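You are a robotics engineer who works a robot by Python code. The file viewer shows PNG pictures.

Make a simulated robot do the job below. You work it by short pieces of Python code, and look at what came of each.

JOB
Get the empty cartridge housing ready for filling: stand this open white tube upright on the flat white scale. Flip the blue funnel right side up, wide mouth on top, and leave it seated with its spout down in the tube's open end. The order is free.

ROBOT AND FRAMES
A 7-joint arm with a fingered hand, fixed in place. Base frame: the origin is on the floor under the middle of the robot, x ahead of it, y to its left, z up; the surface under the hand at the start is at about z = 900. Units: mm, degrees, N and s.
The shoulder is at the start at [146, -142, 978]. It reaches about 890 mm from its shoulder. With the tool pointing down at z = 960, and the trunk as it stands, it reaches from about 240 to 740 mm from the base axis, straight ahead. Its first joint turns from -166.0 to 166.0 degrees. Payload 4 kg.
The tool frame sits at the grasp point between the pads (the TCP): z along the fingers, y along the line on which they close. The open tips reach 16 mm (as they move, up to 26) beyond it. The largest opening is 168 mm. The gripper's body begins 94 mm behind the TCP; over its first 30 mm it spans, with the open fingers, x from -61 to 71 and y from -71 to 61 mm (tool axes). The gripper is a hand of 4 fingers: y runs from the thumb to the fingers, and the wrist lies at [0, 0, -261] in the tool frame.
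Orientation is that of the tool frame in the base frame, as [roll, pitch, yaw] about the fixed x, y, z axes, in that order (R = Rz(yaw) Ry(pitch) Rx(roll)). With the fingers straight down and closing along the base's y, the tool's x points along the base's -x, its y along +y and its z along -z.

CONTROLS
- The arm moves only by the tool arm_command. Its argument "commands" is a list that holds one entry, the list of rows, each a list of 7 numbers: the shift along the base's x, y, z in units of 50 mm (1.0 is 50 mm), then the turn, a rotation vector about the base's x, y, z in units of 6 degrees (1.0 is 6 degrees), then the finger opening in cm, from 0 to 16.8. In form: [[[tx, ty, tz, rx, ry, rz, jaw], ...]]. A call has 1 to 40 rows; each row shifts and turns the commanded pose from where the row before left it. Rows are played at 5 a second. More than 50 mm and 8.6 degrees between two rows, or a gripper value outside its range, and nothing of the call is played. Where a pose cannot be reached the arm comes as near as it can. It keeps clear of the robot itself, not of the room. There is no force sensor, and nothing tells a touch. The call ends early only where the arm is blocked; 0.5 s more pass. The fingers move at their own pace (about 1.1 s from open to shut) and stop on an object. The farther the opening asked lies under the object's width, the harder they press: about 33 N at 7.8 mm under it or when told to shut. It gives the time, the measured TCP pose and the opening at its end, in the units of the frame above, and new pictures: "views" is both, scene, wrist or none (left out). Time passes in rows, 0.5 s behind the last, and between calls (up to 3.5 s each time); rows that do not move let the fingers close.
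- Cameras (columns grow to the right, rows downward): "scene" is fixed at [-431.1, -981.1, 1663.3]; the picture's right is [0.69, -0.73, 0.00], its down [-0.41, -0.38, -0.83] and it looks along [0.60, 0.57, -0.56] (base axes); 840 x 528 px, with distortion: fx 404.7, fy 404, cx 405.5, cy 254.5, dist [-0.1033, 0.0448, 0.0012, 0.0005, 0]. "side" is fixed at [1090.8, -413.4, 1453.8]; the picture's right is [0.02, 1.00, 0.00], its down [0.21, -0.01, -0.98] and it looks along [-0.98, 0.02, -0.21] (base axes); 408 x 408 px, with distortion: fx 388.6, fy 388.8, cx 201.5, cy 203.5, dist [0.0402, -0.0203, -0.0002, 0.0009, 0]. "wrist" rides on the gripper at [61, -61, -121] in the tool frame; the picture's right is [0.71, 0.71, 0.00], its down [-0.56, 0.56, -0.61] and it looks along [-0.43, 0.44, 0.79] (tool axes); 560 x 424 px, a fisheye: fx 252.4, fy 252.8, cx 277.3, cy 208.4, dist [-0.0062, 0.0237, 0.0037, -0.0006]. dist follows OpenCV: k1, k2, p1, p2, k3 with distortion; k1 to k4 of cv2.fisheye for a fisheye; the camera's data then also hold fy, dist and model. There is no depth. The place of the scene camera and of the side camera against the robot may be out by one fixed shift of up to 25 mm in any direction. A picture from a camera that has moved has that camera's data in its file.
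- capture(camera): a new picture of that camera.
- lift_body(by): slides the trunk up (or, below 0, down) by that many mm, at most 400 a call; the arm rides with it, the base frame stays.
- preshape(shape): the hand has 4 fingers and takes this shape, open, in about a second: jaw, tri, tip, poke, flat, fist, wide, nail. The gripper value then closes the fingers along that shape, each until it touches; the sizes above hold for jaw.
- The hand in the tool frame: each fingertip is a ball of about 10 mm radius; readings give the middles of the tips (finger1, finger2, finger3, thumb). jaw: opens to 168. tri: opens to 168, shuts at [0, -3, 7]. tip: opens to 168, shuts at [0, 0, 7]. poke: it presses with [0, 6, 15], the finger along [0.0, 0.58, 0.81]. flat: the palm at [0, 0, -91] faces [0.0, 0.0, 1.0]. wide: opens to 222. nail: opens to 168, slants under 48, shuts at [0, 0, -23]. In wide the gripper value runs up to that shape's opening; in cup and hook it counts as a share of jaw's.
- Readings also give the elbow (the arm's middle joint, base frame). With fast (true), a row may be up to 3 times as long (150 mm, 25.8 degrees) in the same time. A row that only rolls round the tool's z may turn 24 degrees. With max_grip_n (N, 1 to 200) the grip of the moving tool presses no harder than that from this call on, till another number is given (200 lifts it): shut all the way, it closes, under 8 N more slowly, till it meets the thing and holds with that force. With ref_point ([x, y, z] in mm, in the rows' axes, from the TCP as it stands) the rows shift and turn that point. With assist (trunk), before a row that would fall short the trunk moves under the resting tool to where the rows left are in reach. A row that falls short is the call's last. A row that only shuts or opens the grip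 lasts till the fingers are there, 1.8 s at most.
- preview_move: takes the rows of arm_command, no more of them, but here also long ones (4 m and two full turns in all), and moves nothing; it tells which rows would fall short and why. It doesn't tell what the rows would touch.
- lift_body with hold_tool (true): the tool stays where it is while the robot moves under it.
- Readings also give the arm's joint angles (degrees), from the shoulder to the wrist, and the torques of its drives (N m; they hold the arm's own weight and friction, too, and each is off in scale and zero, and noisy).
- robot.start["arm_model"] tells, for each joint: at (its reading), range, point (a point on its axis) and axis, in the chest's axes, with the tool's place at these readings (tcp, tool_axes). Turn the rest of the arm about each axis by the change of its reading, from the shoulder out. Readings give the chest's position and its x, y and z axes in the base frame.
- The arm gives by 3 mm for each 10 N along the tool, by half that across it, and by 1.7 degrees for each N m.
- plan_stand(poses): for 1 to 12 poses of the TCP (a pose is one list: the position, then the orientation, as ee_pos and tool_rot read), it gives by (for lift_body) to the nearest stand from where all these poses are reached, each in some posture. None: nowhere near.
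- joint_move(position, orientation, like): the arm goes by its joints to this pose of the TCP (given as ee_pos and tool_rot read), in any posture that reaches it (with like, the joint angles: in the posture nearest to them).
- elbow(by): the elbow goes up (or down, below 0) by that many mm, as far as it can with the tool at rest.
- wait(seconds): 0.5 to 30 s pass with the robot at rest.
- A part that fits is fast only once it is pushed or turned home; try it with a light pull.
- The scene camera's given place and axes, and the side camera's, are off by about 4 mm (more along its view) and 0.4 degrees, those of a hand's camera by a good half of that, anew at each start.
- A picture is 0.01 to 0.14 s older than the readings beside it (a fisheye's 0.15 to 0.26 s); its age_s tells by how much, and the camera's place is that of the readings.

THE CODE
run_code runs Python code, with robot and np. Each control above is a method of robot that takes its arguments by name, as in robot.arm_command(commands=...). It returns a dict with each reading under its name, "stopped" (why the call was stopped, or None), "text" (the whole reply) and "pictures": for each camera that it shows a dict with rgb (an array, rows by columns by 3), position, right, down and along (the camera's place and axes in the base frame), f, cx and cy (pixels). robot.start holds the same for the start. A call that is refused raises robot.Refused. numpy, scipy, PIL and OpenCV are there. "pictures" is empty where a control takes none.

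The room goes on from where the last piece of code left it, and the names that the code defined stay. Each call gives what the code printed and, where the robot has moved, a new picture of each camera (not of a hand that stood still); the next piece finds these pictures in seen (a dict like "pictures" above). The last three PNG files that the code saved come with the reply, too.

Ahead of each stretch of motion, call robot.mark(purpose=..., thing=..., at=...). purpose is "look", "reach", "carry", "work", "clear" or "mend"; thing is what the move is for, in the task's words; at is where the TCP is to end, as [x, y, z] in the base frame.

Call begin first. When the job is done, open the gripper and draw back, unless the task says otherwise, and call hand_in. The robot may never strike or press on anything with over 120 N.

Request:
begin()

```text
The code runs in /workdir/runs/start0.
time: 0.0
ee_pos: [472.4, -264.4, 1088.1]
tool_rot: [180.0, 0.1, 180.0]
gripper_width: 168.3
shape: jaw
fingertips: [[93.4, 0.4, 7.5], [0.7, 93.1, 7.6], [-92.3, 0.3, 7.2], [-0.6, -92.6, 7.0]]
joint angles: [58.9, -35.0, 6.4, 83.8, -16.3, 89.9, -97.7]
joint torques: [0.29, -0.2, -10.6, -6.3, 0.0, 0.13, 0.0]
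elbow: [205.5, -167.8, 1317.1]
trunk travel left (down, up): [-542.0, 48.0]
chest position: [-0.8, 0.3, 1058.1]
chest axes: [[1.0, 0.0, 0.0], [0.0, 1.0, 0.0], [0.0, 0.0, 1.0]]
at 0 s; pictures: scene, wrist, side
```

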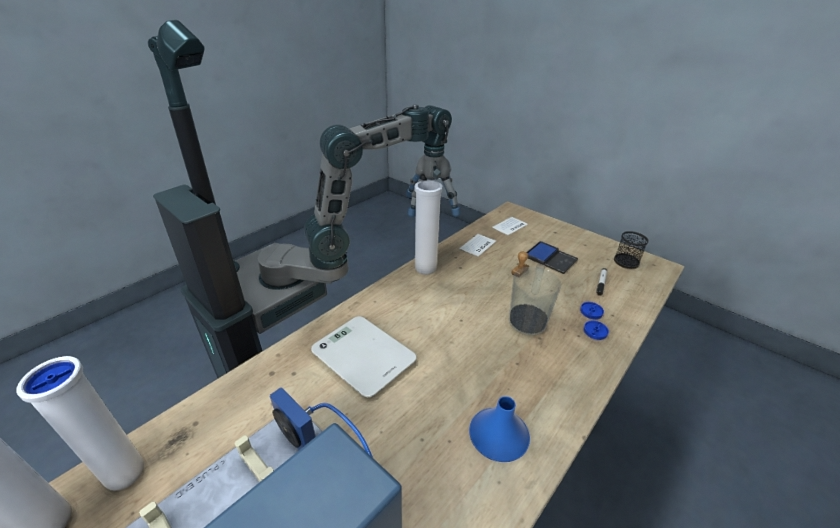

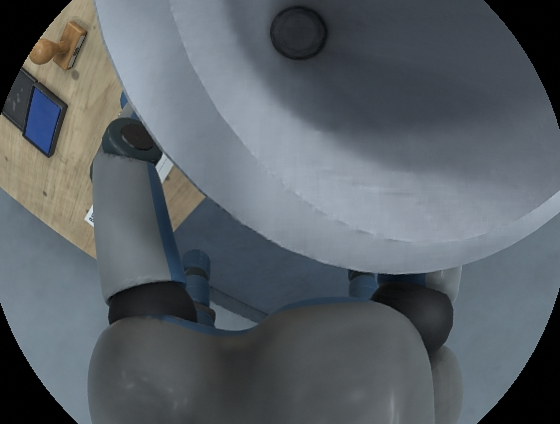

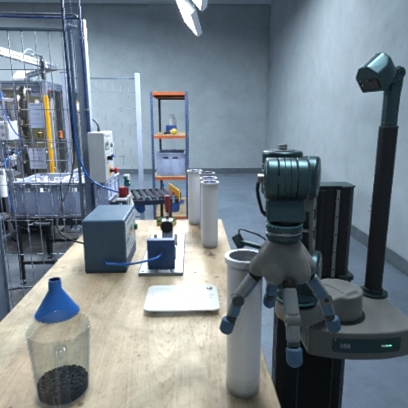

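```python
from PIL import Image
import cv2, json
S=robot.start
print({k:(v if k not in('pictures',) else None) for k,v in S.items()})
for n,p in S['pictures'].items():
    print(n,{k:v for k,v in p.items() if k!='rgb'})
    Image.fromarray(p['rgb']).save(f'start_{n}.png')
def crop(img,box,s,name):
    im=Image.fromarray(img).crop(box); im=im.resize((im.width*s,im.height*s),Image.LANCZOS); im.save(name)
crop(S['pictures']['scene']['rgb'],(290,90,690,480),3,'a.png')
crop(S['pictures']['side']['rgb'],(0,140,408,408),3,'b.png')
```

```text
{'stopped': None, 'text': 'time: 0.0\nee_pos: [472.4, -264.4, 1088.1]\ntool_rot: [180.0, 0.1, 180.0]\ngripper_width: 168.3\nshape: jaw\nfingertips: [[93.4, 0.4, 7.5], [0.7, 93.1, 7.6], [-92.3, 0.3, 7.2], [-0.6, -92.6, 7.0]]\njoint angles: [58.9, -35.0, 6.4, 83.8, -16.3, 89.9, -97.7]\njoint torques: [0.29, -0.2, -10.6, -6.3, 0.0, 0.13, 0.0]\nelbow: [205.5, -167.8, 1317.1]\ntrunk travel left (down, up): [-542.0, 48.0]\nchest position: [-0.8, 0.3, 1058.1]\nchest axes: [[1.0, 0.0, 0.0], [0.0, 1.0, 0.0], [0.0, 0.0, 1.0]]', 'time': 0.0, 'ee_pos': [472.4, -264.4, 1088.1], 'tool_rot': [180.0, 0.1, 180.0], 'gripper_width': 168.3, 'shape': 'jaw', 'fingertips': [[93.4, 0.4, 7.5], [0.7, 93.1, 7.6], [-92.3, 0.3, 7.2], [-0.6, -92.6, 7.0]], 'joint angles': [58.9, -35.0, 6.4, 83.8, -16.3, 89.9, -97.7], 'joint torques': [0.29, -0.2, -10.6, -6.3, 0.0, 0.13, 0.0], 'elbow': [205.5, -167.8, 1317.1], 'trunk travel left (down, up)': [-542.0, 48.0], 'chest position': [-0.8, 0.3, 1058.1], 'chest axes': [[1.0, 0.0, 0.0], [0.0, 1.0, 0.0], [0.0, 0.0, 1.0]], 'pictures': None, 'arm_model': {'at': [58.95, -34.98, 6.37, 83.77, -16.29, 89.86, -97.69], 'range': [[-164.0, 164.0], [-135.0, 135.0], [-84.0, 118.0], [2.0, 147.0], [-84.0, 84.0], [-115.0, 115.0], [-172.0, 172.0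]], 'point': [[60.0, 0.0, -159.7], [145.6, -142.2, -79.7], [145.6, -142.2, 0.1], [204.9, -168.5, 256.7], [398.2, -254.5, 292.2], [472.4, -264.5, 292.0], [472.5, -264.4, 222.0]], 'axis': [[0.0, 0.0, -1.0], [0.0, 0.0, -1.0], [0.4063, 0.9137, 0.0], [0.4063, 0.9137, 0.0], [-0.0023, 0.001, -1.0], [0.1337, 0.991, 0.0006], [0.0002, 0.0006, -1.0]], 'slides': [False, False, False, False, False, False, False], 'tcp': [472.5, -264.3, 31.2], 'tool_axes': [[-1.0, -0.0001, -0.0002], [-0.0001, 1.0, 0.0006], [0.0002, 0.0006, -1.0]]}}
scene {'position': array([-431.1, -981.1, 1663.3]), 'right': array([ 0.6859, -0.7277,  0.    ]), 'down': array([-0.4051, -0.3818, -0.8307]), 'along': array([ 0.6045,  0.5698, -0.5567]), 'f': 404.7, 'cx': 405.5, 'cy': 254.5, 'fy': 404.0, 'dist': array([-0.1033,  0.0448,  0.0012,  0.0005,  0.    ]), 'model': 'radial', 'age_s': 0.121}
wrist {'position': array([ 410. , -324.5, 1208.7]), 'right': array([-7.074e-01,  7.068e-01, -7.000e-04]), 'down': array([0.5573, 0.5583, 0.6147]), 'along': array([ 0.4349,  0.4345, -0.7887]), 'f': 252.4, 'cx': 277.3, 'cy': 208.4, 'fy': 252.8, 'dist': array([-0.0062,  0.0237,  0.0037, -0.0006]), 'model': 'fisheye', 'age_s': 0.223}
side {'position': array([1090.8, -413.4, 1453.8]), 'right': array([0.0246, 0.9997, 0.    ]), 'down': array([ 0.211 , -0.0052, -0.9775]), 'along': array([-0.9772,  0.0241, -0.2111]), 'f': 388.6, 'cx': 201.5, 'cy': 203.5, 'fy': 388.8, 'dist': array([ 0.0402, -0.0203, -0.0002,  0.0009,  0.    ]), 'model': 'radial', 'age_s': 0.115}
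at 0 s; pictures: start_side.png, a.png, b.png
```

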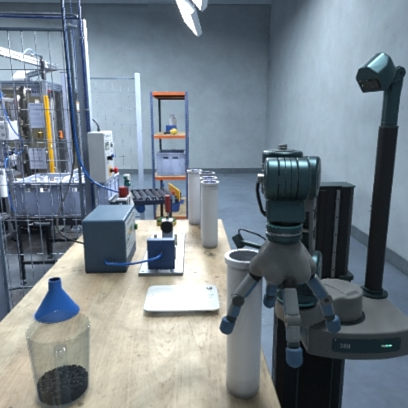

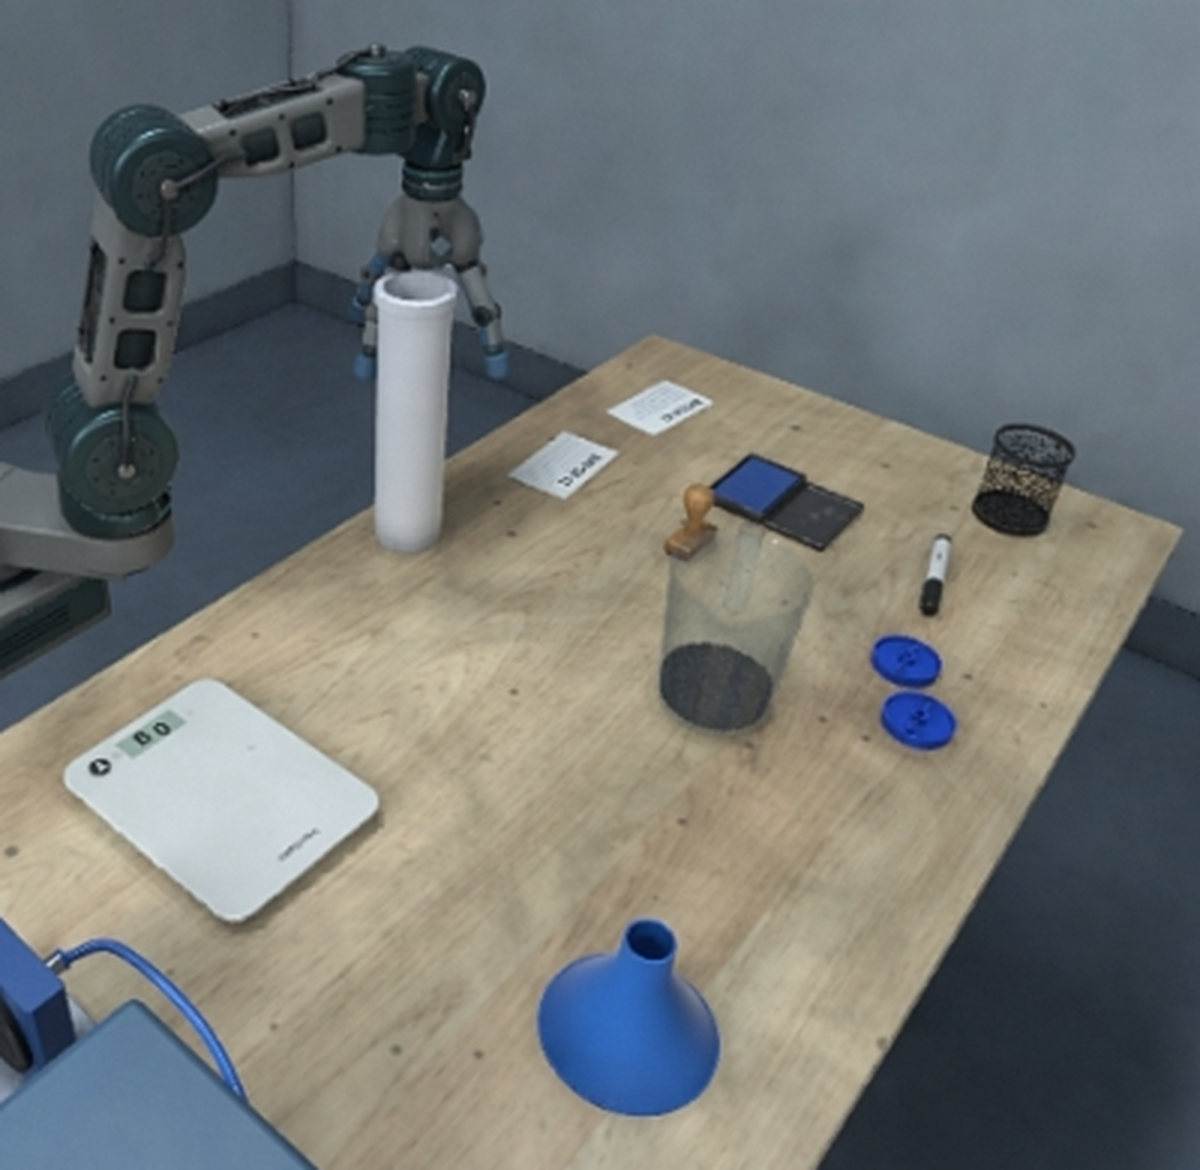

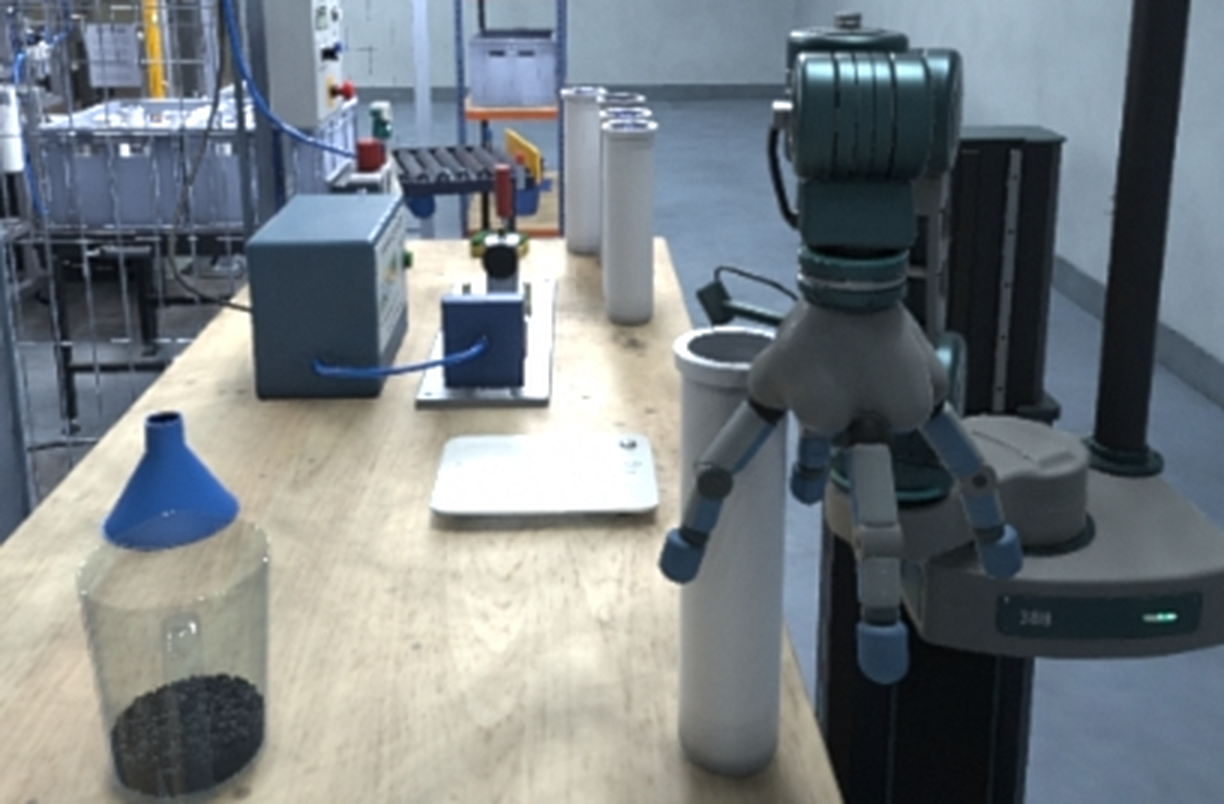

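```python
from scipy.spatial.transform import Rotation as Rot
from scipy.optimize import least_squares
def Rcam(p): 
    M=np.array([p['right'],p['down'],p['along']],float); U,_,Vt=np.linalg.svd(M); return U@Vt
def Kc(p): return np.array([[p['f'],0,p['cx']],[0,p['fy'],p['cy']],[0,0,1.]])
def proj(p,X):
    X=np.atleast_2d(np.array(X,float)); Xc=(X-p['position'])@Rcam(p).T
    if p['model']=='fisheye':
        r=np.hypot(Xc[:,0],Xc[:,1]); th=np.arctan2(r,Xc[:,2]); k=p['dist']
        td=th*(1+k[0]*th**2+k[1]*th**4+k[2]*th**6+k[3]*th**8)
        s=td/np.maximum(r,1e-9)
        return np.c_[p['f']*Xc[:,0]*s+p['cx'],p['fy']*Xc[:,1]*s+p['cy']]
    return cv2.projectPoints(Xc,np.zeros(3),np.zeros(3),Kc(p),np.array(p['dist'],float))[0][:,0]
def ray(p,uv):
    uv=np.atleast_2d(np.array(uv,float))
    if p['model']=='fisheye':
        x=(uv[:,0]-p['cx'])/p['f']; y=(uv[:,1]-p['cy'])/p['fy']; td=np.hypot(x,y); th=td.copy(); k=p['dist']
        for _ in range(30): th=td/(1+k[0]*th**2+k[1]*th**4+k[2]*th**6+k[3]*th**8)
        d=np.c_[x/np.maximum(td,1e-9)*np.sin(th),y/np.maximum(td,1e-9)*np.sin(th),np.cos(th)]
    else:
        n=cv2.undistortPointsIter(uv[:,None],Kc(p),np.array(p['dist'],float),None,None,(3,100,1e-9))[:,0]
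        d=np.c_[n,np.ones(len(n))]; d/=np.linalg.norm(d,axis=1)[:,None]
    return d@Rcam(p)
def onz(p,uv,z):
    d=ray(p,uv); t=(z-p['position'][2])/d[:,2]; return p['position']+d*t[:,None]
def tri(*a):
    A=np.zeros((3,3));b=np.zeros(3)
    for p,uv in a:
        d=ray(p,uv)[0];M=np.eye(3)-np.outer(d,d);A+=M;b+=M@p['position']
    X=np.linalg.solve(A,b)
    return X,[ (proj(p,X)[0]-uv).round(1) for p,uv in a]
def zoom(p,box,s,name,pts=None,curves=None,grid=10):
    from PIL import ImageDraw
    img=p['rgb'] if isinstance(p,dict) else p
    im=Image.fromarray(img).crop(box); im=im.resize((im.width*s,im.height*s),Image.BICUBIC)
    d=ImageDraw.Draw(im)
    f=lambda q:((q[0]+.5-box[0])*s,(q[1]+.5-box[1])*s)
    if grid:
        for u in range((box[0]//grid+1)*grid,box[2],grid):
            x=f((u,0))[0]; d.line([(x,0),(x,8)],fill='yellow'); d.text((x+2,8),str(u),fill='yellow')
        for v in range((box[1]//grid+1)*grid,box[3],grid):
            y=f((0,v))[1]; d.line([(0,y),(8,y)],fill='yellow'); d.text((10,y-5),str(v),fill='yellow')
    if pts is not None:
        for q in pts:
            x,y=f(q); d.ellipse([x-2,y-2,x+2,y+2],fill='red')
    if curves is not None:
        for c in curves:
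            d.line([f(q) for q in c],fill='red',width=1)
    if name: im.save(name)
    return im
sc,sd,wr=[S['pictures'][k] for k in('scene','side','wrist')]
zoom(sc,(395,140,475,285),7,'a.png')
zoom(sd,(205,235,355,408),6,'b.png')
zoom(sc,(455,385,545,470),10,'c.png')
```

```text
at 0 s; pictures: a.png, b.png, c.png
```

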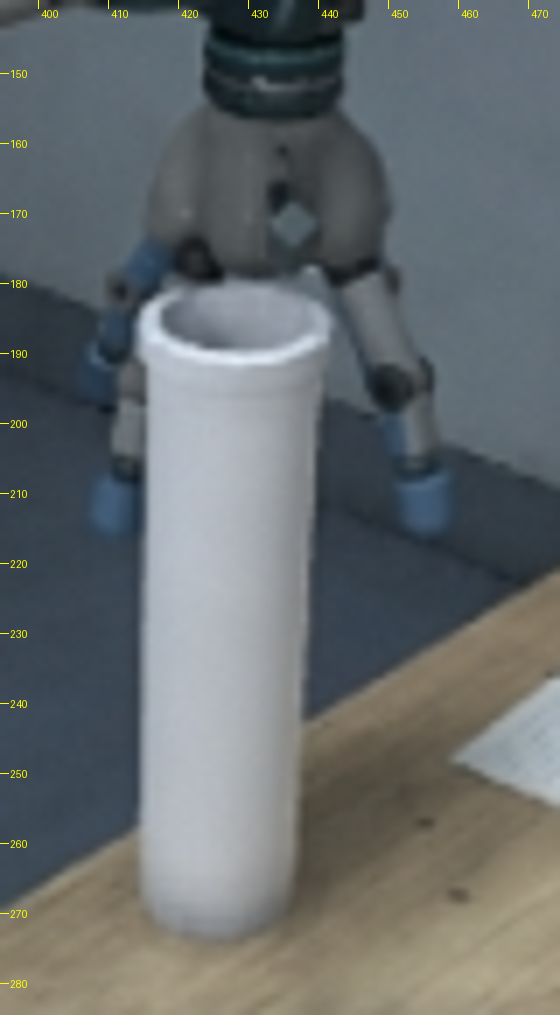

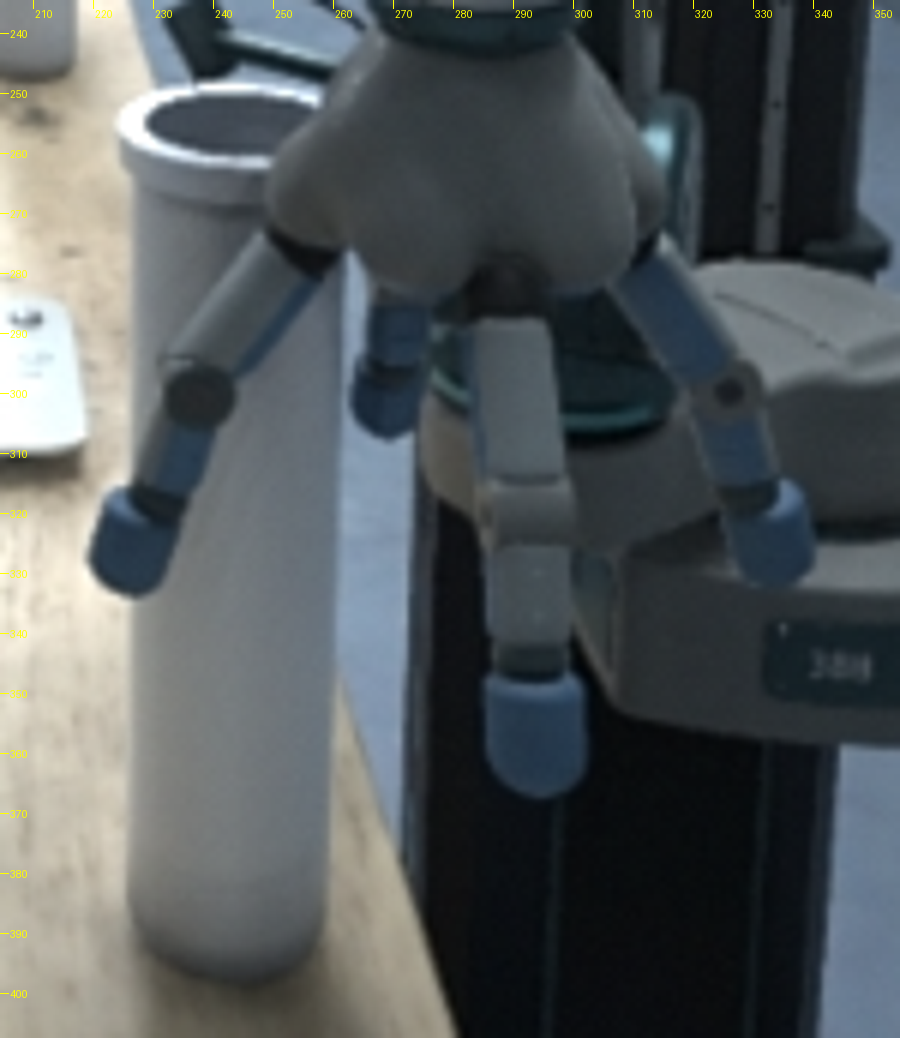

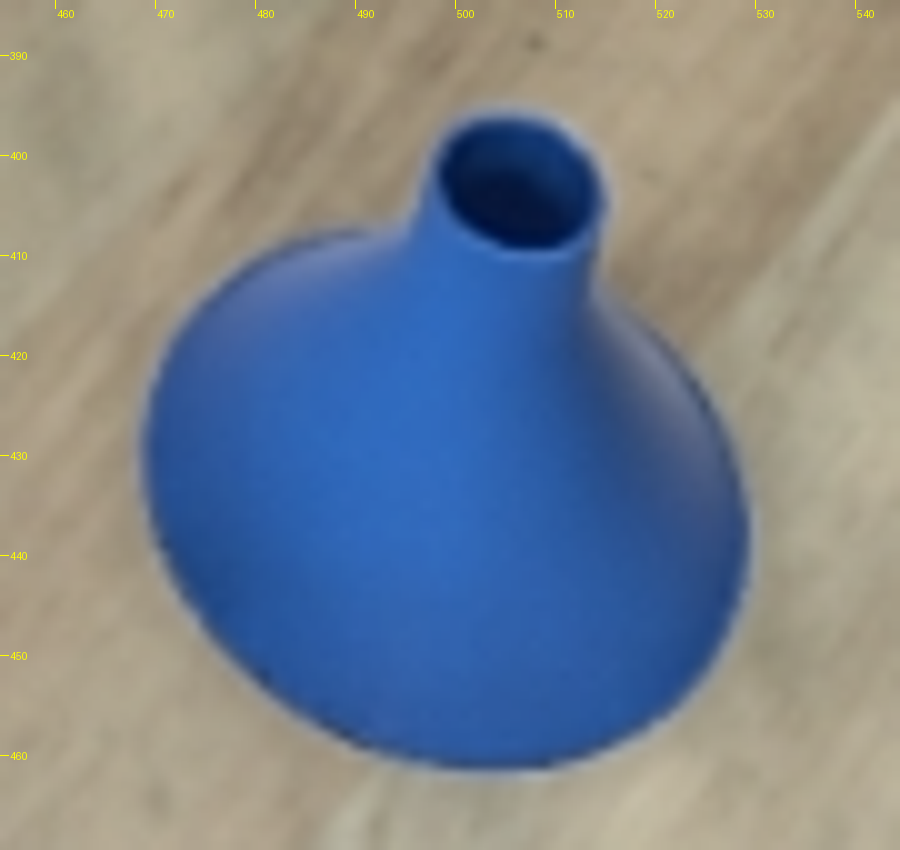

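```python
def RR(rpy): return Rot.from_euler('xyz',rpy,degrees=True).as_matrix()
def tips(r): return np.array(r['ee_pos'])+np.array(r['fingertips'])@RR(r['tool_rot']).T
T=tips(S); print(T)
print(proj(sc,T)); print(proj(sd,T)); print(proj(wr,T))
print('tube top',tri((sc,(428,185.3)),(sd,(243.7,255.3))))
print('tube bot',tri((sc,(425.5,267)),(sd,(242.5,388))))
print('funnel top',tri((sc,(506.3,402.8)),(sd,(54.7,279))))
a=zoom(sd,(15,265,105,408),7,'a.png')
b=zoom(sd,(135,275,230,325),10,'b.png')
c=zoom(sc,(300,305,425,405),8,'c.png')
```

```text
[[ 379.01323222 -264.         1080.43699775]
 [ 471.71326556 -171.3        1080.49878985]
 [ 564.71242578 -264.1        1081.06110477]
 [ 473.01221638 -357.         1081.10105786]]
[[416.68531294 215.63440457]
 [414.58620575 196.76781139]
 [454.22192636 196.16859146]
 [460.12205793 214.79440154]]
[[267.6605147  310.88020333]
 [330.4479433  335.9546674 ]
 [291.14885649 369.53277245]
 [225.0464071  336.95764452]]
[[399.01977068  91.06658568]
 [357.26009144 259.26723144]
 [194.9934091  259.6757836 ]
 [150.98736758  93.12223874]]
tube top (array([ 371.72438739, -312.15637865, 1195.9085276 ]), [array([0.4, 0.5]), array([ 0.6, -0.6])])
tube bot (array([ 378.42992496, -308.69323061,  909.34024542]), [array([0.7, 0.5]), array([ 1. , -0.8])])
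funnel top (array([  41.86838767, -801.28357346, 1010.77742605]), [array([1.6, 0.5]), array([ 1.1, -0.2])])
at 0 s; pictures: a.png, b.png, c.png
```

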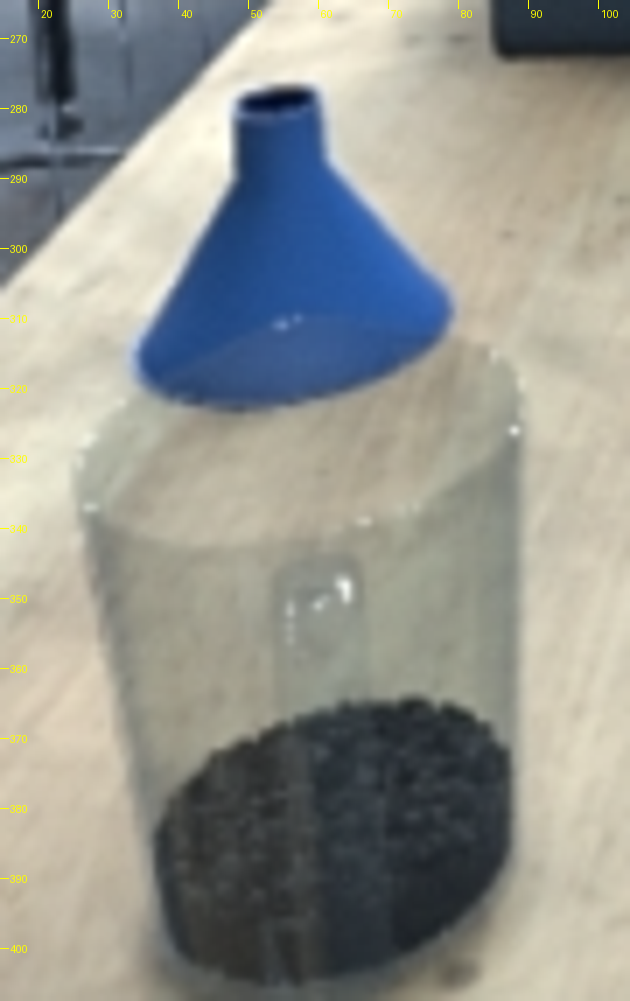

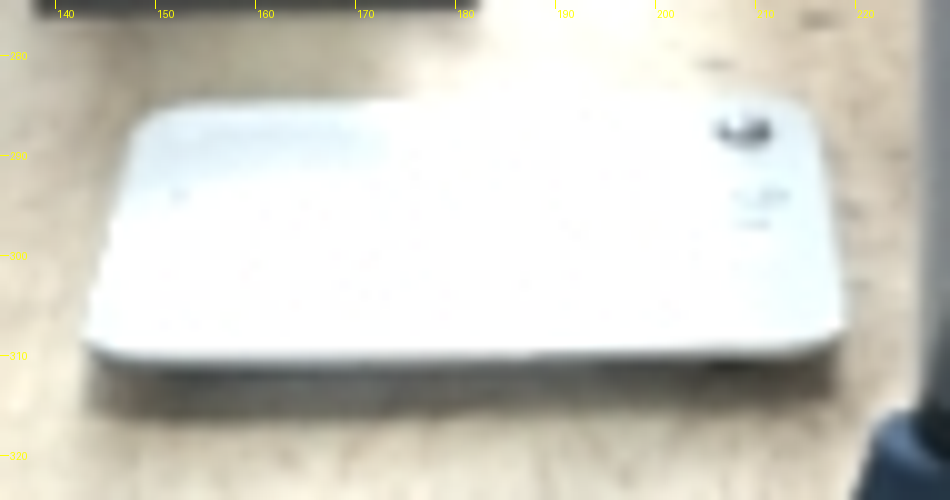

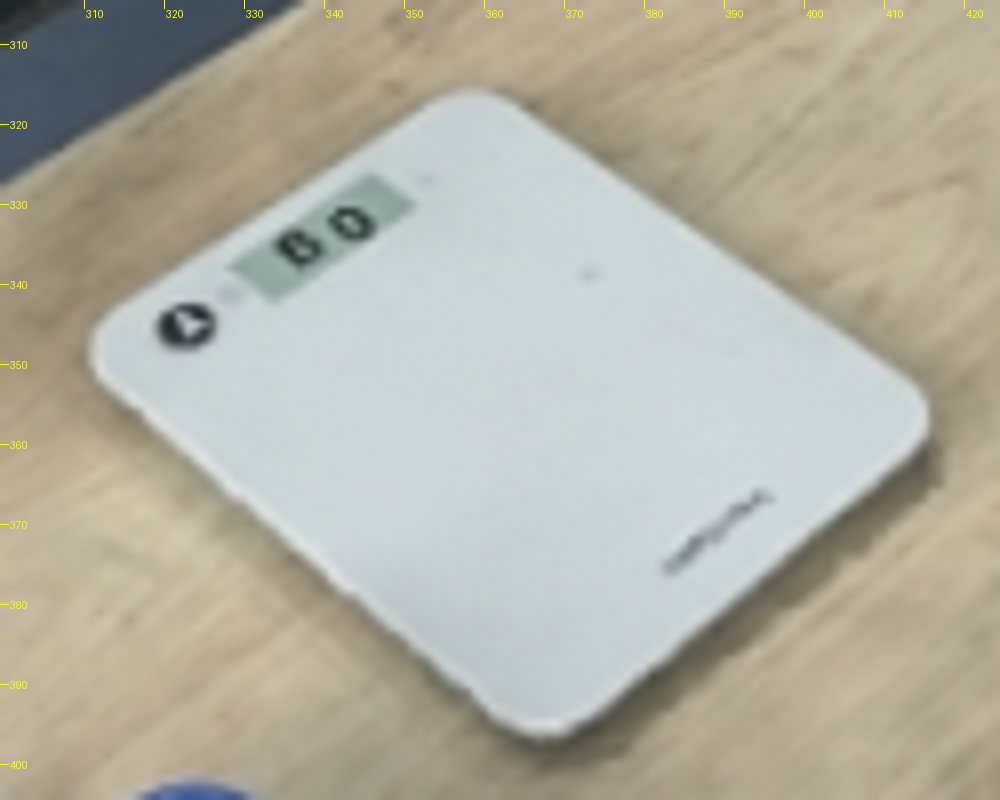

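```python
obs_sc={0:(411,212.5),1:(408.8,193),3:(455,212)}
obs_sd={0:(269,302),1:(333.3,325.5),2:(294,359.3),3:(227,326.8)}
def shifted(p,s,rv=(0,0,0)):
    q=dict(p); q['position']=np.array(p['position'])+s
    Rm=Rot.from_rotvec(np.radians(rv)).as_matrix()
    for k in('right','down','along'): q[k]=Rm@np.array(p[k])
    return q
def res(x):
    a=shifted(sc,x[:3]);b=shifted(sd,x[:3])
    return np.concatenate([proj(a,T[i])[0]-u for i,u in obs_sc.items()]+[proj(b,T[i])[0]-u for i,u in obs_sd.items()])
r=least_squares(res,np.zeros(3));print(r.x,r.fun.round(1))
sh=r.x
sc1=shifted(sc,sh);sd1=shifted(sd,sh)
print('tube top',tri((sc1,(428,185.3)),(sd1,(243.7,255.3))))
print('tube bot',tri((sc1,(425.5,267)),(sd1,(242.5,388))))
print('funnel top',tri((sc1,(506.3,402.8)),(sd1,(54.7,279))))
print('funnel base',tri((sc1,(499.3,434.5)),(sd1,(56.5,312))))
print('scale button',tri((sc1,(322.7,345.2)),(sd1,(209,287.5))))
zoom(wr,(0,0,560,424),2,'a.png',pts=proj(wr,T),grid=20)
```

```text
[ 13.48028378  -7.35336726 -11.34619425] [ 0.9  0.6  1.4  1.3  0.7  0.2  1.2  0.4 -1.   0.5 -0.  -1.9  1.6  0.1]
tube top (array([ 385.20467116, -319.50974591, 1184.56233335]), [array([0.4, 0.5]), array([ 0.6, -0.6])])
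tube bot (array([ 391.91020874, -316.04659787,  897.99405117]), [array([0.7, 0.5]), array([ 1. , -0.8])])
funnel top (array([  55.34867144, -808.63694072,  999.4312318 ]), [array([1.6, 0.5]), array([ 1.1, -0.2])])
funnel base (array([  53.64884196, -811.31621407,  897.24014889]), [array([1.6, 0.5]), array([ 1.2, -0.2])])
scale button (array([ -52.62520671, -367.15321616,  919.32684537]), [array([0.5, 0.4]), array([ 0.4, -0.3])])
at 0 s; pictures: a.png
```

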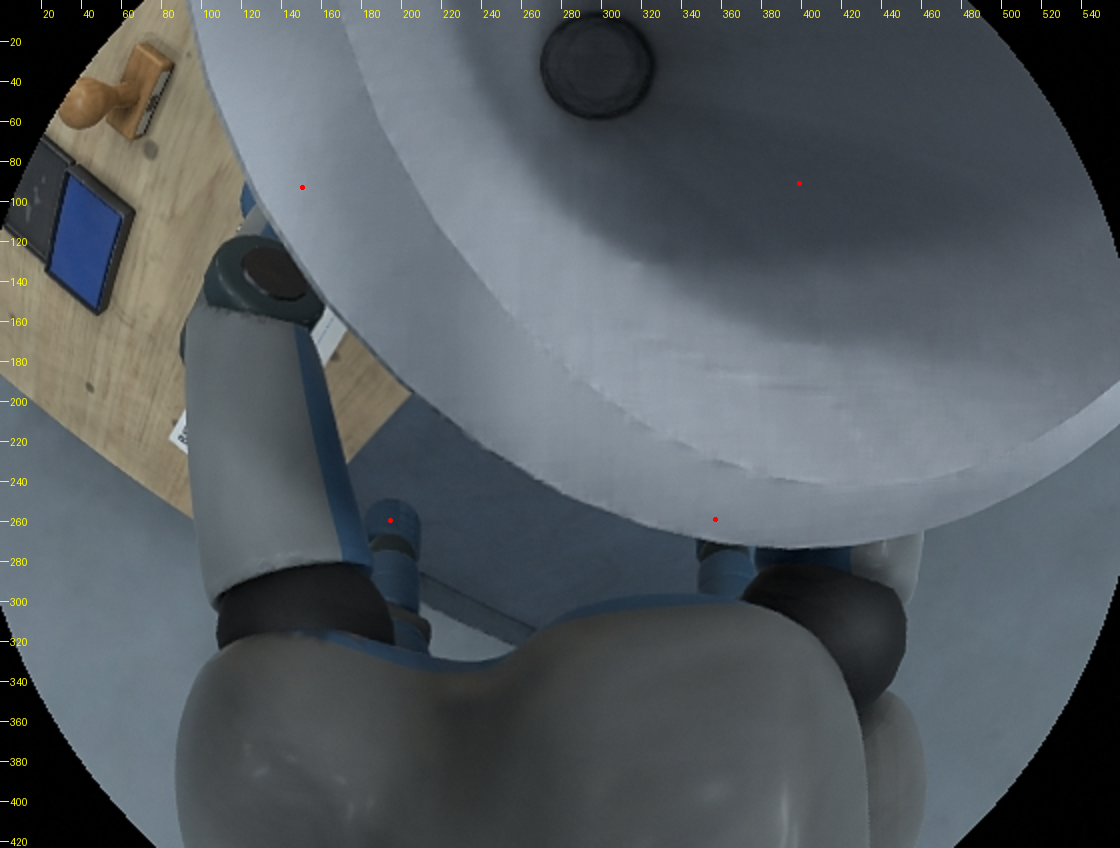

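```python
outer=np.array([(195,0),(205,80),(228,150),(260,215),(325,305),(412,390),(500,453),(600,505),(700,540),(800,548),(920,530),(1020,497),(1110,440)])/2-.5
inner=np.array([(340,0),(360,80),(400,170),(450,245),(530,330),(620,405),(700,450),(780,478),(850,484),(950,470),(1040,432),(1118,380)])/2-.5
def fitc(P):
    A=np.c_[2*P[:,0],2*P[:,1],np.ones(len(P))]; s=np.linalg.lstsq(A,(P[:,:2]**2).sum(1),rcond=None)[0]
    r=np.sqrt(s[2]+s[0]**2+s[1]**2); return s[:2].round(1),round(r,1),np.std(np.linalg.norm(P[:,:2]-s[:2],axis=1)).round(2)
for z in(1178,1181,1184,1187):
    print(z,fitc(onz(wr,outer,z)),fitc(onz(wr,inner,z)))
bot=np.array([(541,65),(597,120),(654,65),(597,12)])/2-.5
for z in(900,910): print(fitc(onz(wr,bot,z)))
def circ(c,r,ax=(0,0,1),n=72):
    ax=np.array(ax,float);ax/=np.linalg.norm(ax)
    u=np.cross(ax,[1,0,0] if abs(ax[0])<.9 else [0,1,0]);u/=np.linalg.norm(u);v=np.cross(ax,u)
    t=np.linspace(0,2*np.pi,n+1); return np.array(c)+r*(np.cos(t)[:,None]*u+np.sin(t)[:,None]*v)
# widths
def width(p,u1,u2,X):
    d=ray(p,[u1,u2]); return np.linalg.norm(np.array(X)-p['position'])*np.linalg.norm(d[0]-d[1])
print('rim',width(sc1,(414.3,185),(441.7,185.6),(387,-319,1184)),'inner',width(sc1,(417.3,185),(438.8,185.6),(387,-319,1184)))
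print('body',width(sc1,(415,220),(438.6,220),(387,-319,1070)),width(sd1,(226.3,340),(260,340),(387,-319,1000)))
fb=np.array([(468.7,430),(470.5,419),(478,411),(488,407.8),(525,426),(529.4,438),(527,449),(518,458),(504,461.5),(490,459),(479,451),(471,440)])
print('funnel base',fitc(onz(sc1,fb,899)))
ft=np.array([(497.3,401),(500,396.5),(505,395.4),(511,397),(515,404),(513,408.5),(508,410),(501,407.5)])
print('funnel top',fitc(onz(sc1,ft,999)))
cs=[(358.5,313),(418.5,356),(367.5,400.3),(307.5,348.3)]
print('scale',onz(sc1,cs,919),onz(sd1,[(149,284.5),(215.5,284.5),(219.8,309),(142,310.5)],919))
print('jug',tri((sc1,(528,319)),(sd1,(62,384))))
print('box corners',tri((sc1,(334,424)),(sd1,(125.5,221))),tri((sc1,(402,486)),(sd1,(83,221))))
print('blue plate',tri((sc1,(279,389)),(sd1,(174,238.5))))
```

```text
1178 (array([ 374.2, -311. ]), np.float64(58.6), np.float64(0.51)) (array([ 376.9, -311. ]), np.float64(46.1), np.float64(0.22))
1181 (array([ 377.7, -312.3]), np.float64(52.9), np.float64(0.46)) (array([ 380.2, -312.3]), np.float64(41.6), np.float64(0.2))
1184 (array([ 381.2, -313.6]), np.float64(47.2), np.float64(0.41)) (array([ 383.4, -313.6]), np.float64(37.1), np.float64(0.18))
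1187 (array([ 384.7, -315. ]), np.float64(41.4), np.float64(0.36)) (array([ 386.6, -315. ]), np.float64(32.6), np.float64(0.16))
(array([ 386.2, -314.9]), np.float64(32.3), np.float64(0.19))
(array([ 386.9, -315.2]), np.float64(31.2), np.float64(0.18))
rim 76.58689565656927 inner 60.11615494326806
body 69.48428308278532 68.32711415710156
funnel base (array([  53.9, -805.3]), np.float64(61.6), np.float64(0.97))
funnel top (array([  55.2, -805.3]), np.float64(16.6), np.float64(0.26))
scale [[  86.35580812 -340.11888964  919.        ]
 [  83.68952362 -558.338775    919.        ]
 [ -84.37999768 -562.8717498   919.        ]
 [ -84.59820186 -346.3497486   919.        ]] [[ -79.08791869 -562.06170193  919.        ]
 [ -73.5731121  -346.34143861  919.        ]
 [  92.81169698 -344.20893859  919.        ]
 [  95.97183268 -562.75267693  919.        ]]
jug (array([ 387.32616344, -685.78849173,  910.99914   ]), [array([1.5, 0.4]), array([ 2. , -0.5])])
box corners (array([-228.92117179, -656.97782361, 1092.21805704]), [array([-0.6, -0.5]), array([-0.3,  0.2])]) (array([-226.15091004, -802.2294504 , 1094.83056114]), [array([0.5, 0.3]), array([ 0.2, -0.1])])
blue plate (array([-232.35166415, -486.46193213, 1025.99246661]), [array([-0., -0.]), array([-0.,  0.])])
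at 0 s; pictures: none, as the robot has not moved
```

```python
# funnel outline points in both fixed cameras
f_sc=np.array([(468.7,430),(470.5,419),(478,411),(488,407.6),(525,426),(529.4,438),(527,449),(518,458),(504,461.5),(490,459),(479,451),(471,440),(496.2,405),(497.6,400),(500,396.7),(505,395.4),(511,397),(515,404),(513.9,411),(518,417.8)])
f_sd=np.array([(47.8,280),(47.7,285),(47.7,290),(44,296.5),(38,307),(33.6,315),(36,320),(46,322.8),(60,321.5),(72,317),(79.2,309.5),(76,303.5),(68,295),(61.2,287.3),(60.6,282),(56,276.7),(50,277.6)])
def sil_dist(p,pts,rings):
    # signed px distance to union of hulls of consecutive rings
    P=[proj(p,c).astype(np.float32) for c in rings]
    H=[cv2.convexHull(np.vstack([P[i],P[i+1]])) for i in range(len(P)-1)]
    return np.array([-max(cv2.pointPolygonTest(h,(float(u),float(v)),True) for h in H) for u,v in pts])
def frings(x): 
    cx,cy,z0,R,r,hc,H=x[:7]
    return [circ((cx,cy,z0),R),circ((cx,cy,z0+hc),r),circ((cx,cy,z0+H),r)]
def res(x):
    return np.r_[sil_dist(sc1,f_sc,frings(x)),sil_dist(sd1,f_sd+x[7:9],frings(x)),x[7:9]*.2]
r=least_squares(res,[54,-806,898,61.5,16.5,72,100,0,0],diff_step=None,x_scale=1,jac=lambda x:np.array([(res(x+e*.2)-res(x-e*.2))/.4 for e in np.eye(9)]).T)
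print(r.x.round(1),r.fun.round(1)); FX=r.x
print('half angle',np.degrees(np.arctan((FX[3]-FX[4])/FX[5])))
zoom(sc1,(455,385,545,470),8,'a.png',curves=[proj(sc1,c) for c in frings(FX)])
zoom(sd1,(25,265,95,335),10,'b.png',curves=[proj(sd1,c)-FX[7:9] for c in frings(FX)])
def rowsfrom(poses,jaws,p0,R0):
    rows=[]
    for (p,R),j in zip(poses,jaws):
        rv=np.degrees(Rot.from_matrix(R@R0.T).as_rotvec())
        rows.append([*((np.array(p)-p0)/50),*(rv/6),j/10]); p0=np.array(p,float);R0=R
    return [[float(v) for v in r] for r in rows]
R0=RR(S['tool_rot']);p0=np.array(S['ee_pos'])
Rd=RR([180,0,180])
pv=robot.preview_move(commands=[rowsfrom([((480,-250,1215),Rd),((387,-315.5,1220),Rd),((387,-315.5,1150),Rd),((387,-315.5,1200),Rd),((200,-430,1200),Rd),((1,-460,1200),Rd),((1,-460,1170),Rd),((1,-460,1245),Rd)],[168]*8,p0,R0)])
print(pv)
```

```text
[ 5.460e+01 -8.051e+02  8.975e+02  6.170e+01  1.670e+01  7.350e+01
  1.017e+02  3.100e+00 -1.000e-01] [-0.3  0.7  0.7  0.1 -0.7  0.3  0.3  0.1  0.   0.3 -0.6 -0.5  0.  -0.3
 -0.2 -0.1  0.3  0.   0.3 -1.2 -0.1  0.5  0.1  0.  -0.1 -0.1 -0.1  0.
  0.  -0.   0.2  0.2 -0.1 -0.1 -0.  -0.2  0.1  0.6 -0. ]
half angle 31.44542941712978
{'stopped': None, 'text': 'would fall short: row 1, 2, 8 (row 1: joint 6 at its end (1 is at the shoulder); short by 11.0 mm and 0.0 degrees; no clear posture reaches the last pose from here; it does with the tool turned by [-15.0, 0.0, 0.0] degrees about the base axes; with assist the robot looks for a place from which the rows are in reach)\nfingertips at the last pose, as now bent (base frame): [[-92.0, -460.0, 1239.0], [1.0, -367.0, 1239.0], [94.0, -460.0, 1239.0], [1.0, -553.0, 1239.0]]', 'would fall short': 'row 1, 2, 8 (row 1: joint 6 at its end (1 is at the shoulder); short by 11.0 mm and 0.0 degrees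; no clear posture reaches the last pose from here; it does with the tool turned by [-15.0, 0.0, 0.0] degrees about the base axes; with assist the robot looks for a place from which the rows are in reach)', 'fingertips at the last pose, as now bent (base frame)': [[-92.0, -460.0, 1239.0], [1.0, -367.0, 1239.0], [94.0, -460.0, 1239.0], [1.0, -553.0, 1239.0]], 'pictures': {}}
at 0 s; pictures: scene, wrist, side, a.png, b.png
```

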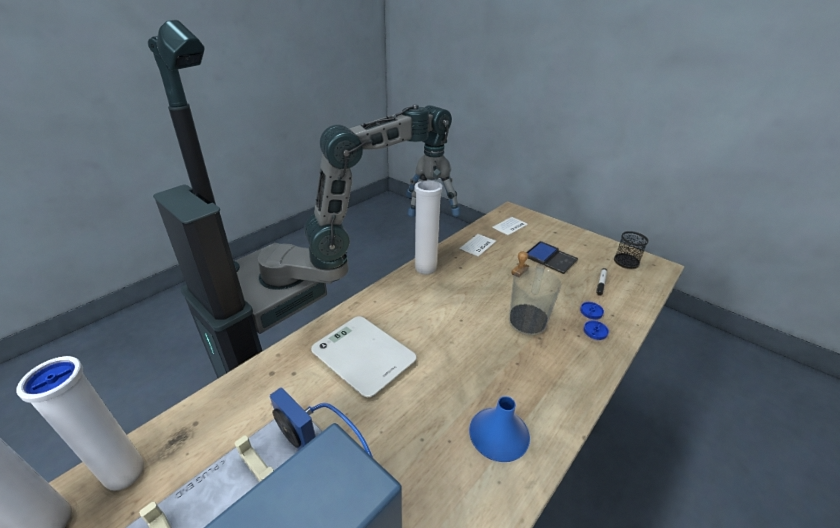

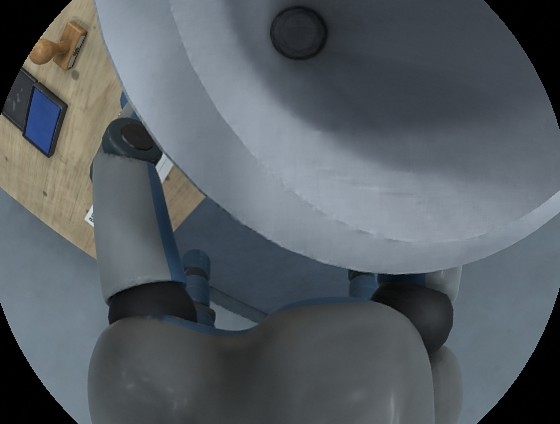

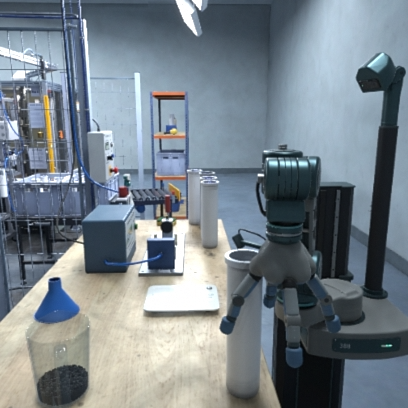

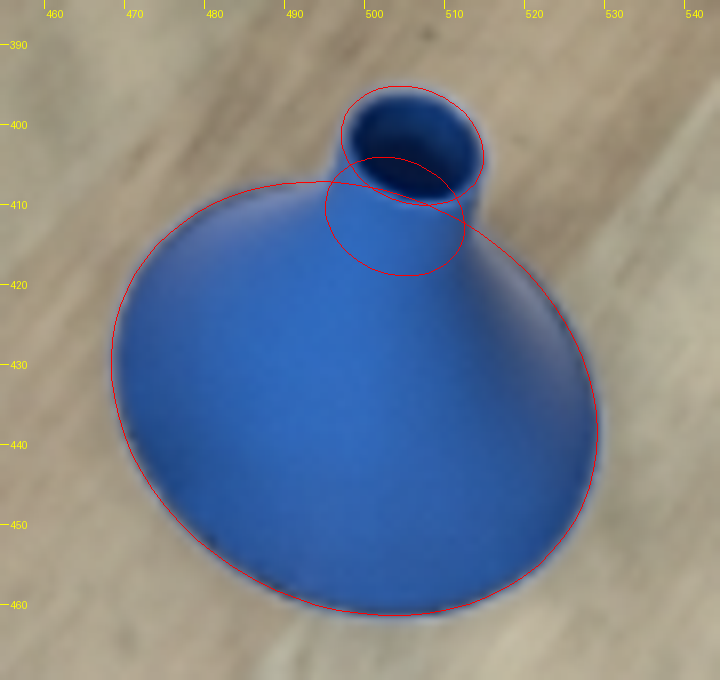

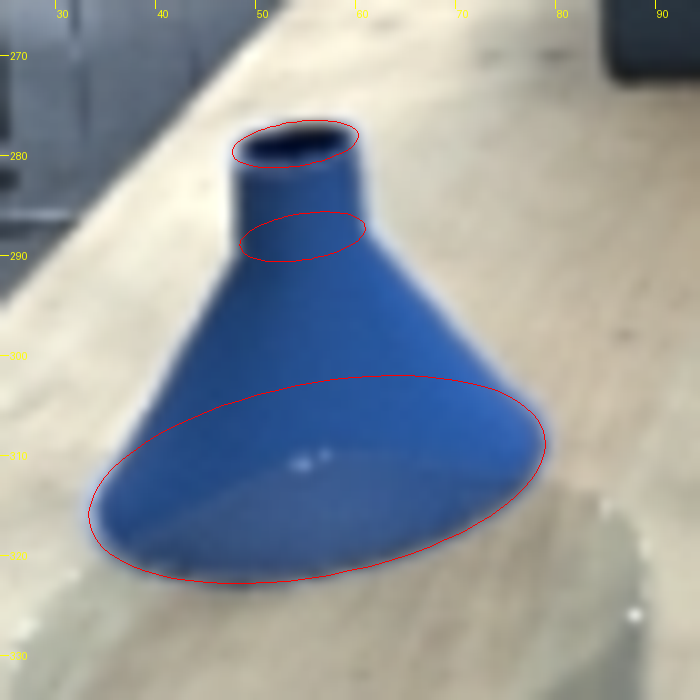

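```python
AM=S['arm_model']
Q0=np.array(AM['at']);PT=np.array(AM['point']);AX=np.array(AM['axis']);AX/=np.linalg.norm(AX,axis=1)[:,None];RG=np.array(AM['range'])
TA=np.array(AM['tool_axes']).T
def fk(q,chest=(-0.8,0.3,1058.1)):
    R=np.eye(3);t=np.zeros(3);P=[];A=[]
    for i in range(7):
        P.append(R@PT[i]+t);A.append(R@AX[i])
        Ri=Rot.from_rotvec(AX[i]*np.radians(q[i]-Q0[i])).as_matrix()
        t=R@(PT[i]-Ri@PT[i])+t;R=R@Ri
    return R@np.array(AM['tcp'])+t+chest,R@TA,np.array(P)+chest,np.array(A)
def ik(p,R,q0,cz=1058.1,w=0.02):
    ch=np.array([-0.8,0.3,cz])
    def f(q):
        a,b,_,_=fk(q,ch); return np.r_[a-p,np.degrees(Rot.from_matrix(b@R.T).as_rotvec())*3,w*(q-q0)]
    r=least_squares(f,np.clip(q0,RG[:,0]+.01,RG[:,1]-.01),bounds=(RG[:,0],RG[:,1]))
    return r.x,np.linalg.norm(r.fun[:6])
def Rside(az,tilt,roll):
    # tool z at azimuth az, pointing down by tilt; roll 0: camera diagonal (+x,-y) on top
    a,t=np.radians([az,tilt]); z=np.array([np.cos(a)*np.cos(t),np.sin(a)*np.cos(t),-np.sin(t)])
    up=np.array([np.cos(a)*np.sin(t),np.sin(a)*np.sin(t),np.cos(t)]); s=np.cross(z,up)
    x=(up+s)/2**.5; y=np.cross(z,x)
    return np.c_[x,y,z]@Rot.from_euler('z',roll,degrees=True).as_matrix()
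print(Rside(-90,0,0)@np.array([1,-1,0]))
np.set_printoptions(suppress=True,linewidth=200,precision=1)
for cz in (1058.1,1106):
    q=Q0.copy();print('cz',cz)
    for p,R in [((470,-250,1190),Rd),((387,-315.5,1215),Rd),((387,-315.5,1150),Rd),((200,-430,1195),Rd),((1,-460,1195),Rd),((1,-460,1170),Rd),((1,-460,1235),Rd),
                ((100,-560,1240),Rside(-120,55,0)),((100,-720,1100),Rside(-120,25,0)),((54,-806,978),Rside(-120,6,0)),((54,-780,1100),Rside(-120,6,0)),((60,-650,1240),Rside(-130,0,90)),((1,-460,1245),Rside(-150,-6,180)),((1,-460,1180),Rside(-150,-6,180))]:
        q,e=ik(np.array(p,float),R,q,cz); P=fk(q,(-.8,.3,cz))[2]
        print(p,q,round(e,1),'sh',P[2],'elb',P[3],'wr',P[5])
```

```text
[ 0.00000000e+00 -6.16297582e-33  1.41421356e+00]
cz 1058.1
(470, -250, 1190) [  52.3  -31.2    9.5   58.6    0.   111.8 -111.1] 0.0 sh [ 160.7 -131.  1058.2] elb [ 234.4 -159.3 1310.8] wr [ 469.9 -250.  1450.8]
(387, -315.5, 1215) [  45.9   -3.2    1.7   62.8    0.   115.  -132.8] 1.7 sh [ 174.6 -119.  1058.2] elb [ 206.9 -148.8 1319.2] wr [ 385.2 -313.9 1474.9]
(387, -315.5, 1150) [  46.3   -3.7   -4.7   84.     0.   100.7 -132.6] 0.0 sh [ 173.9 -119.6 1058.2] elb [ 184.7 -129.5 1322.5] wr [ 386.9 -315.5 1410.8]
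(200, -430, 1195) [  71.2    1.1   -1.    70.3    0.   110.7 -162.3] 0.0 sh [ 112.7 -156.8 1058.2] elb [ 122.3 -186.8 1321. ] wr [ 200.  -429.9 1455.8]
(1, -460, 1195) [ 128.8  -46.7   11.1   55.4   -0.1  113.5 -172. ] 0.2 sh [ -44.8 -129.  1058.2] elb [ -33.  -214.  1308.6] wr [   1.2 -459.9 1455.8]
(1, -460, 1170) [ 131.7  -50.6    9.3   63.4    0.   107.3 -171.2] 0.0 sh [ -51.3 -123.5 1058.2] elb [ -39.3 -200.4 1311.2] wr [   1.  -459.9 1430.8]
(1, -460, 1235) [ 117.9  -32.     5.4   55.4   -3.5  115.  -172. ] 16.0 sh [ -18.4 -146.4 1058.2] elb [ -13.9 -206.9 1315.8] wr [   7.4 -438.2 1486.9]
(100, -560, 1240) [ 100.1  -24.9   19.8   36.   -72.9  115.  -114.6] 0.1 sh [  30.  -163.1 1058.2] elb [  61.4 -281.7 1292.7] wr [ 174.7 -430.5 1453.7]
(100, -720, 1100) [  90.    -8.4   55.7    2.   -84.   115.  -108.2] 91.2 sh [  59.1 -165.7 1058.2] elb [  93.6 -400.  1176.3] wr [ 191.4 -553.5 1323.9]
(54, -806, 978) [  93.8   -9.1   65.5    2.   -84.   115.  -103.2] 208.0 sh [  48.2 -165.3 1058.2] elb [  71.8 -417.8 1134.1] wr [ 163.5 -598.9 1251.2]
(54, -780, 1100) [  92.6   -7.1   54.9    2.   -84.   115.  -110.1] 169.4 sh [  51.8 -165.5 1058.2] elb [  70.6 -399.9 1179.7] wr [ 157.9 -557.4 1329.8]
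(60, -650, 1240) [ 73.6  18.1  38.7   2.  -84.  115.  -27.9] 120.8 sh [ 106.  -158.9 1058.2] elb [ 100.2 -350.9 1240.3] wr [ 171.  -468.8 1430.1]
(1, -460, 1245) [ 14.6  99.3  36.7   2.  -84.  115.   60. ] 135.2 sh [ 219.8  -41.6 1058.2] elb [ 144.8 -211.3 1246.9] wr [ 168.7 -341.2 1440.5]
(1, -460, 1180) [  5.4 107.4  44.1   2.  -84.  115.   64.8] 153.1 sh [ 224.4  -15.4 1058.2] elb [ 143.6 -207.5 1221.4] wr [ 160.5 -359.  1399.4]
cz 1106
(470, -250, 1190) [  55.9  -36.4    5.8   73.8   -0.   100.5 -109.5] 0.0 sh [ 152.2 -137.2 1106.1] elb [ 210.8 -157.9 1363.4] wr [ 469.9 -250.  1450.8]
(387, -315.5, 1215) [  66.3  -34.2    1.    74.1    0.   104.8 -122.1] 0.0 sh [ 125.9 -151.7 1106.1] elb [ 160.3 -173.2 1367.6] wr [ 386.9 -315.5 1475.8]
(387, -315.5, 1150) [  69.1  -38.2   -1.9   90.8    0.2   91.1 -121.1] 0.0 sh [ 118.4 -154.7 1106.1] elb [ 141.9 -168.7 1369.4] wr [ 386.9 -315.5 1410.8]
(200, -430, 1195) [  91.6  -30.4   -2.1   81.9   -0.   100.2 -151.2] 0.0 sh [  54.6 -165.6 1106.1] elb [  67.3 -188.6 1369.5] wr [ 200.  -429.9 1455.8]
(1, -460, 1195) [ 128.7  -46.5    5.3   73.3   -0.2  101.4 -172. ] 0.1 sh [ -44.5 -129.3 1106.1] elb [ -36.2 -188.9 1363.8] wr [   1.2 -459.9 1455.8]
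(1, -460, 1170) [ 130.3  -48.7    4.5   79.4    0.    96.1 -171.7] 0.0 sh [ -48.2 -126.2 1106.1] elb [ -39.9 -182.  1364.7] wr [   1.  -459.9 1430.8]
(1, -460, 1235) [ 129.2  -47.2   10.    58.6   -0.   111.3 -172. ] 0.0 sh [ -45.6 -128.4 1106.1] elb [ -34.3 -208.8 1358. ] wr [   1.  -459.9 1495.8]
(100, -560, 1240) [114.4 -44.1  25.9  37.4 -84.  115.  -97.4] 3.6 sh [  -9.5 -150.8 1106.1] elb [  40.  -289.1 1326.2] wr [ 170.6 -433.3 1457. ]
(100, -720, 1100) [  92.5  -11.7   60.3    2.   -84.   115.  -105.1] 101.6 sh [  52.1 -165.5 1106.1] elb [  91.6 -408.  1204.6] wr [ 193.5 -571.2 1338.4]
(54, -806, 978) [  94.4  -10.2   69.6    2.   -84.   115.  -100.4] 220.5 sh [  46.4 -165.2 1106.1] elb [  72.3 -422.2 1163.9] wr [ 166.  -610.4 1267.4]
(54, -780, 1100) [  93.5   -8.5   59.1    2.   -84.   115.  -107.4] 177.7 sh [  49.2 -165.4 1106.1] elb [  70.3 -407.9 1209.9] wr [ 159.6 -575.3 1347.5]
(60, -650, 1240) [ 68.4  24.6  43.5   2.  -84.  115.  -25.6] 132.6 sh [ 120.2 -154.1 1106.1] elb [ 109.2 -360.3 1271.6] wr [ 176.5 -495.2 1451. ]
(1, -460, 1245) [  7.6 105.5  42.2   2.  -84.  115.   63.5] 148.5 sh [ 223.7  -21.7 1106.1] elb [ 144.1 -208.2 1276.2] wr [ 162.6 -354.3 1458.5]
(1, -460, 1180) [  0.3 111.7  49.4   2.  -84.  115.   68.4] 165.7 sh [ 225.2   -0.6 1106.1] elb [ 141.7 -206.8 1249.5] wr [ 154.8 -372.7 1414.5]
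at 0 s; pictures: none, as the robot has not moved
```

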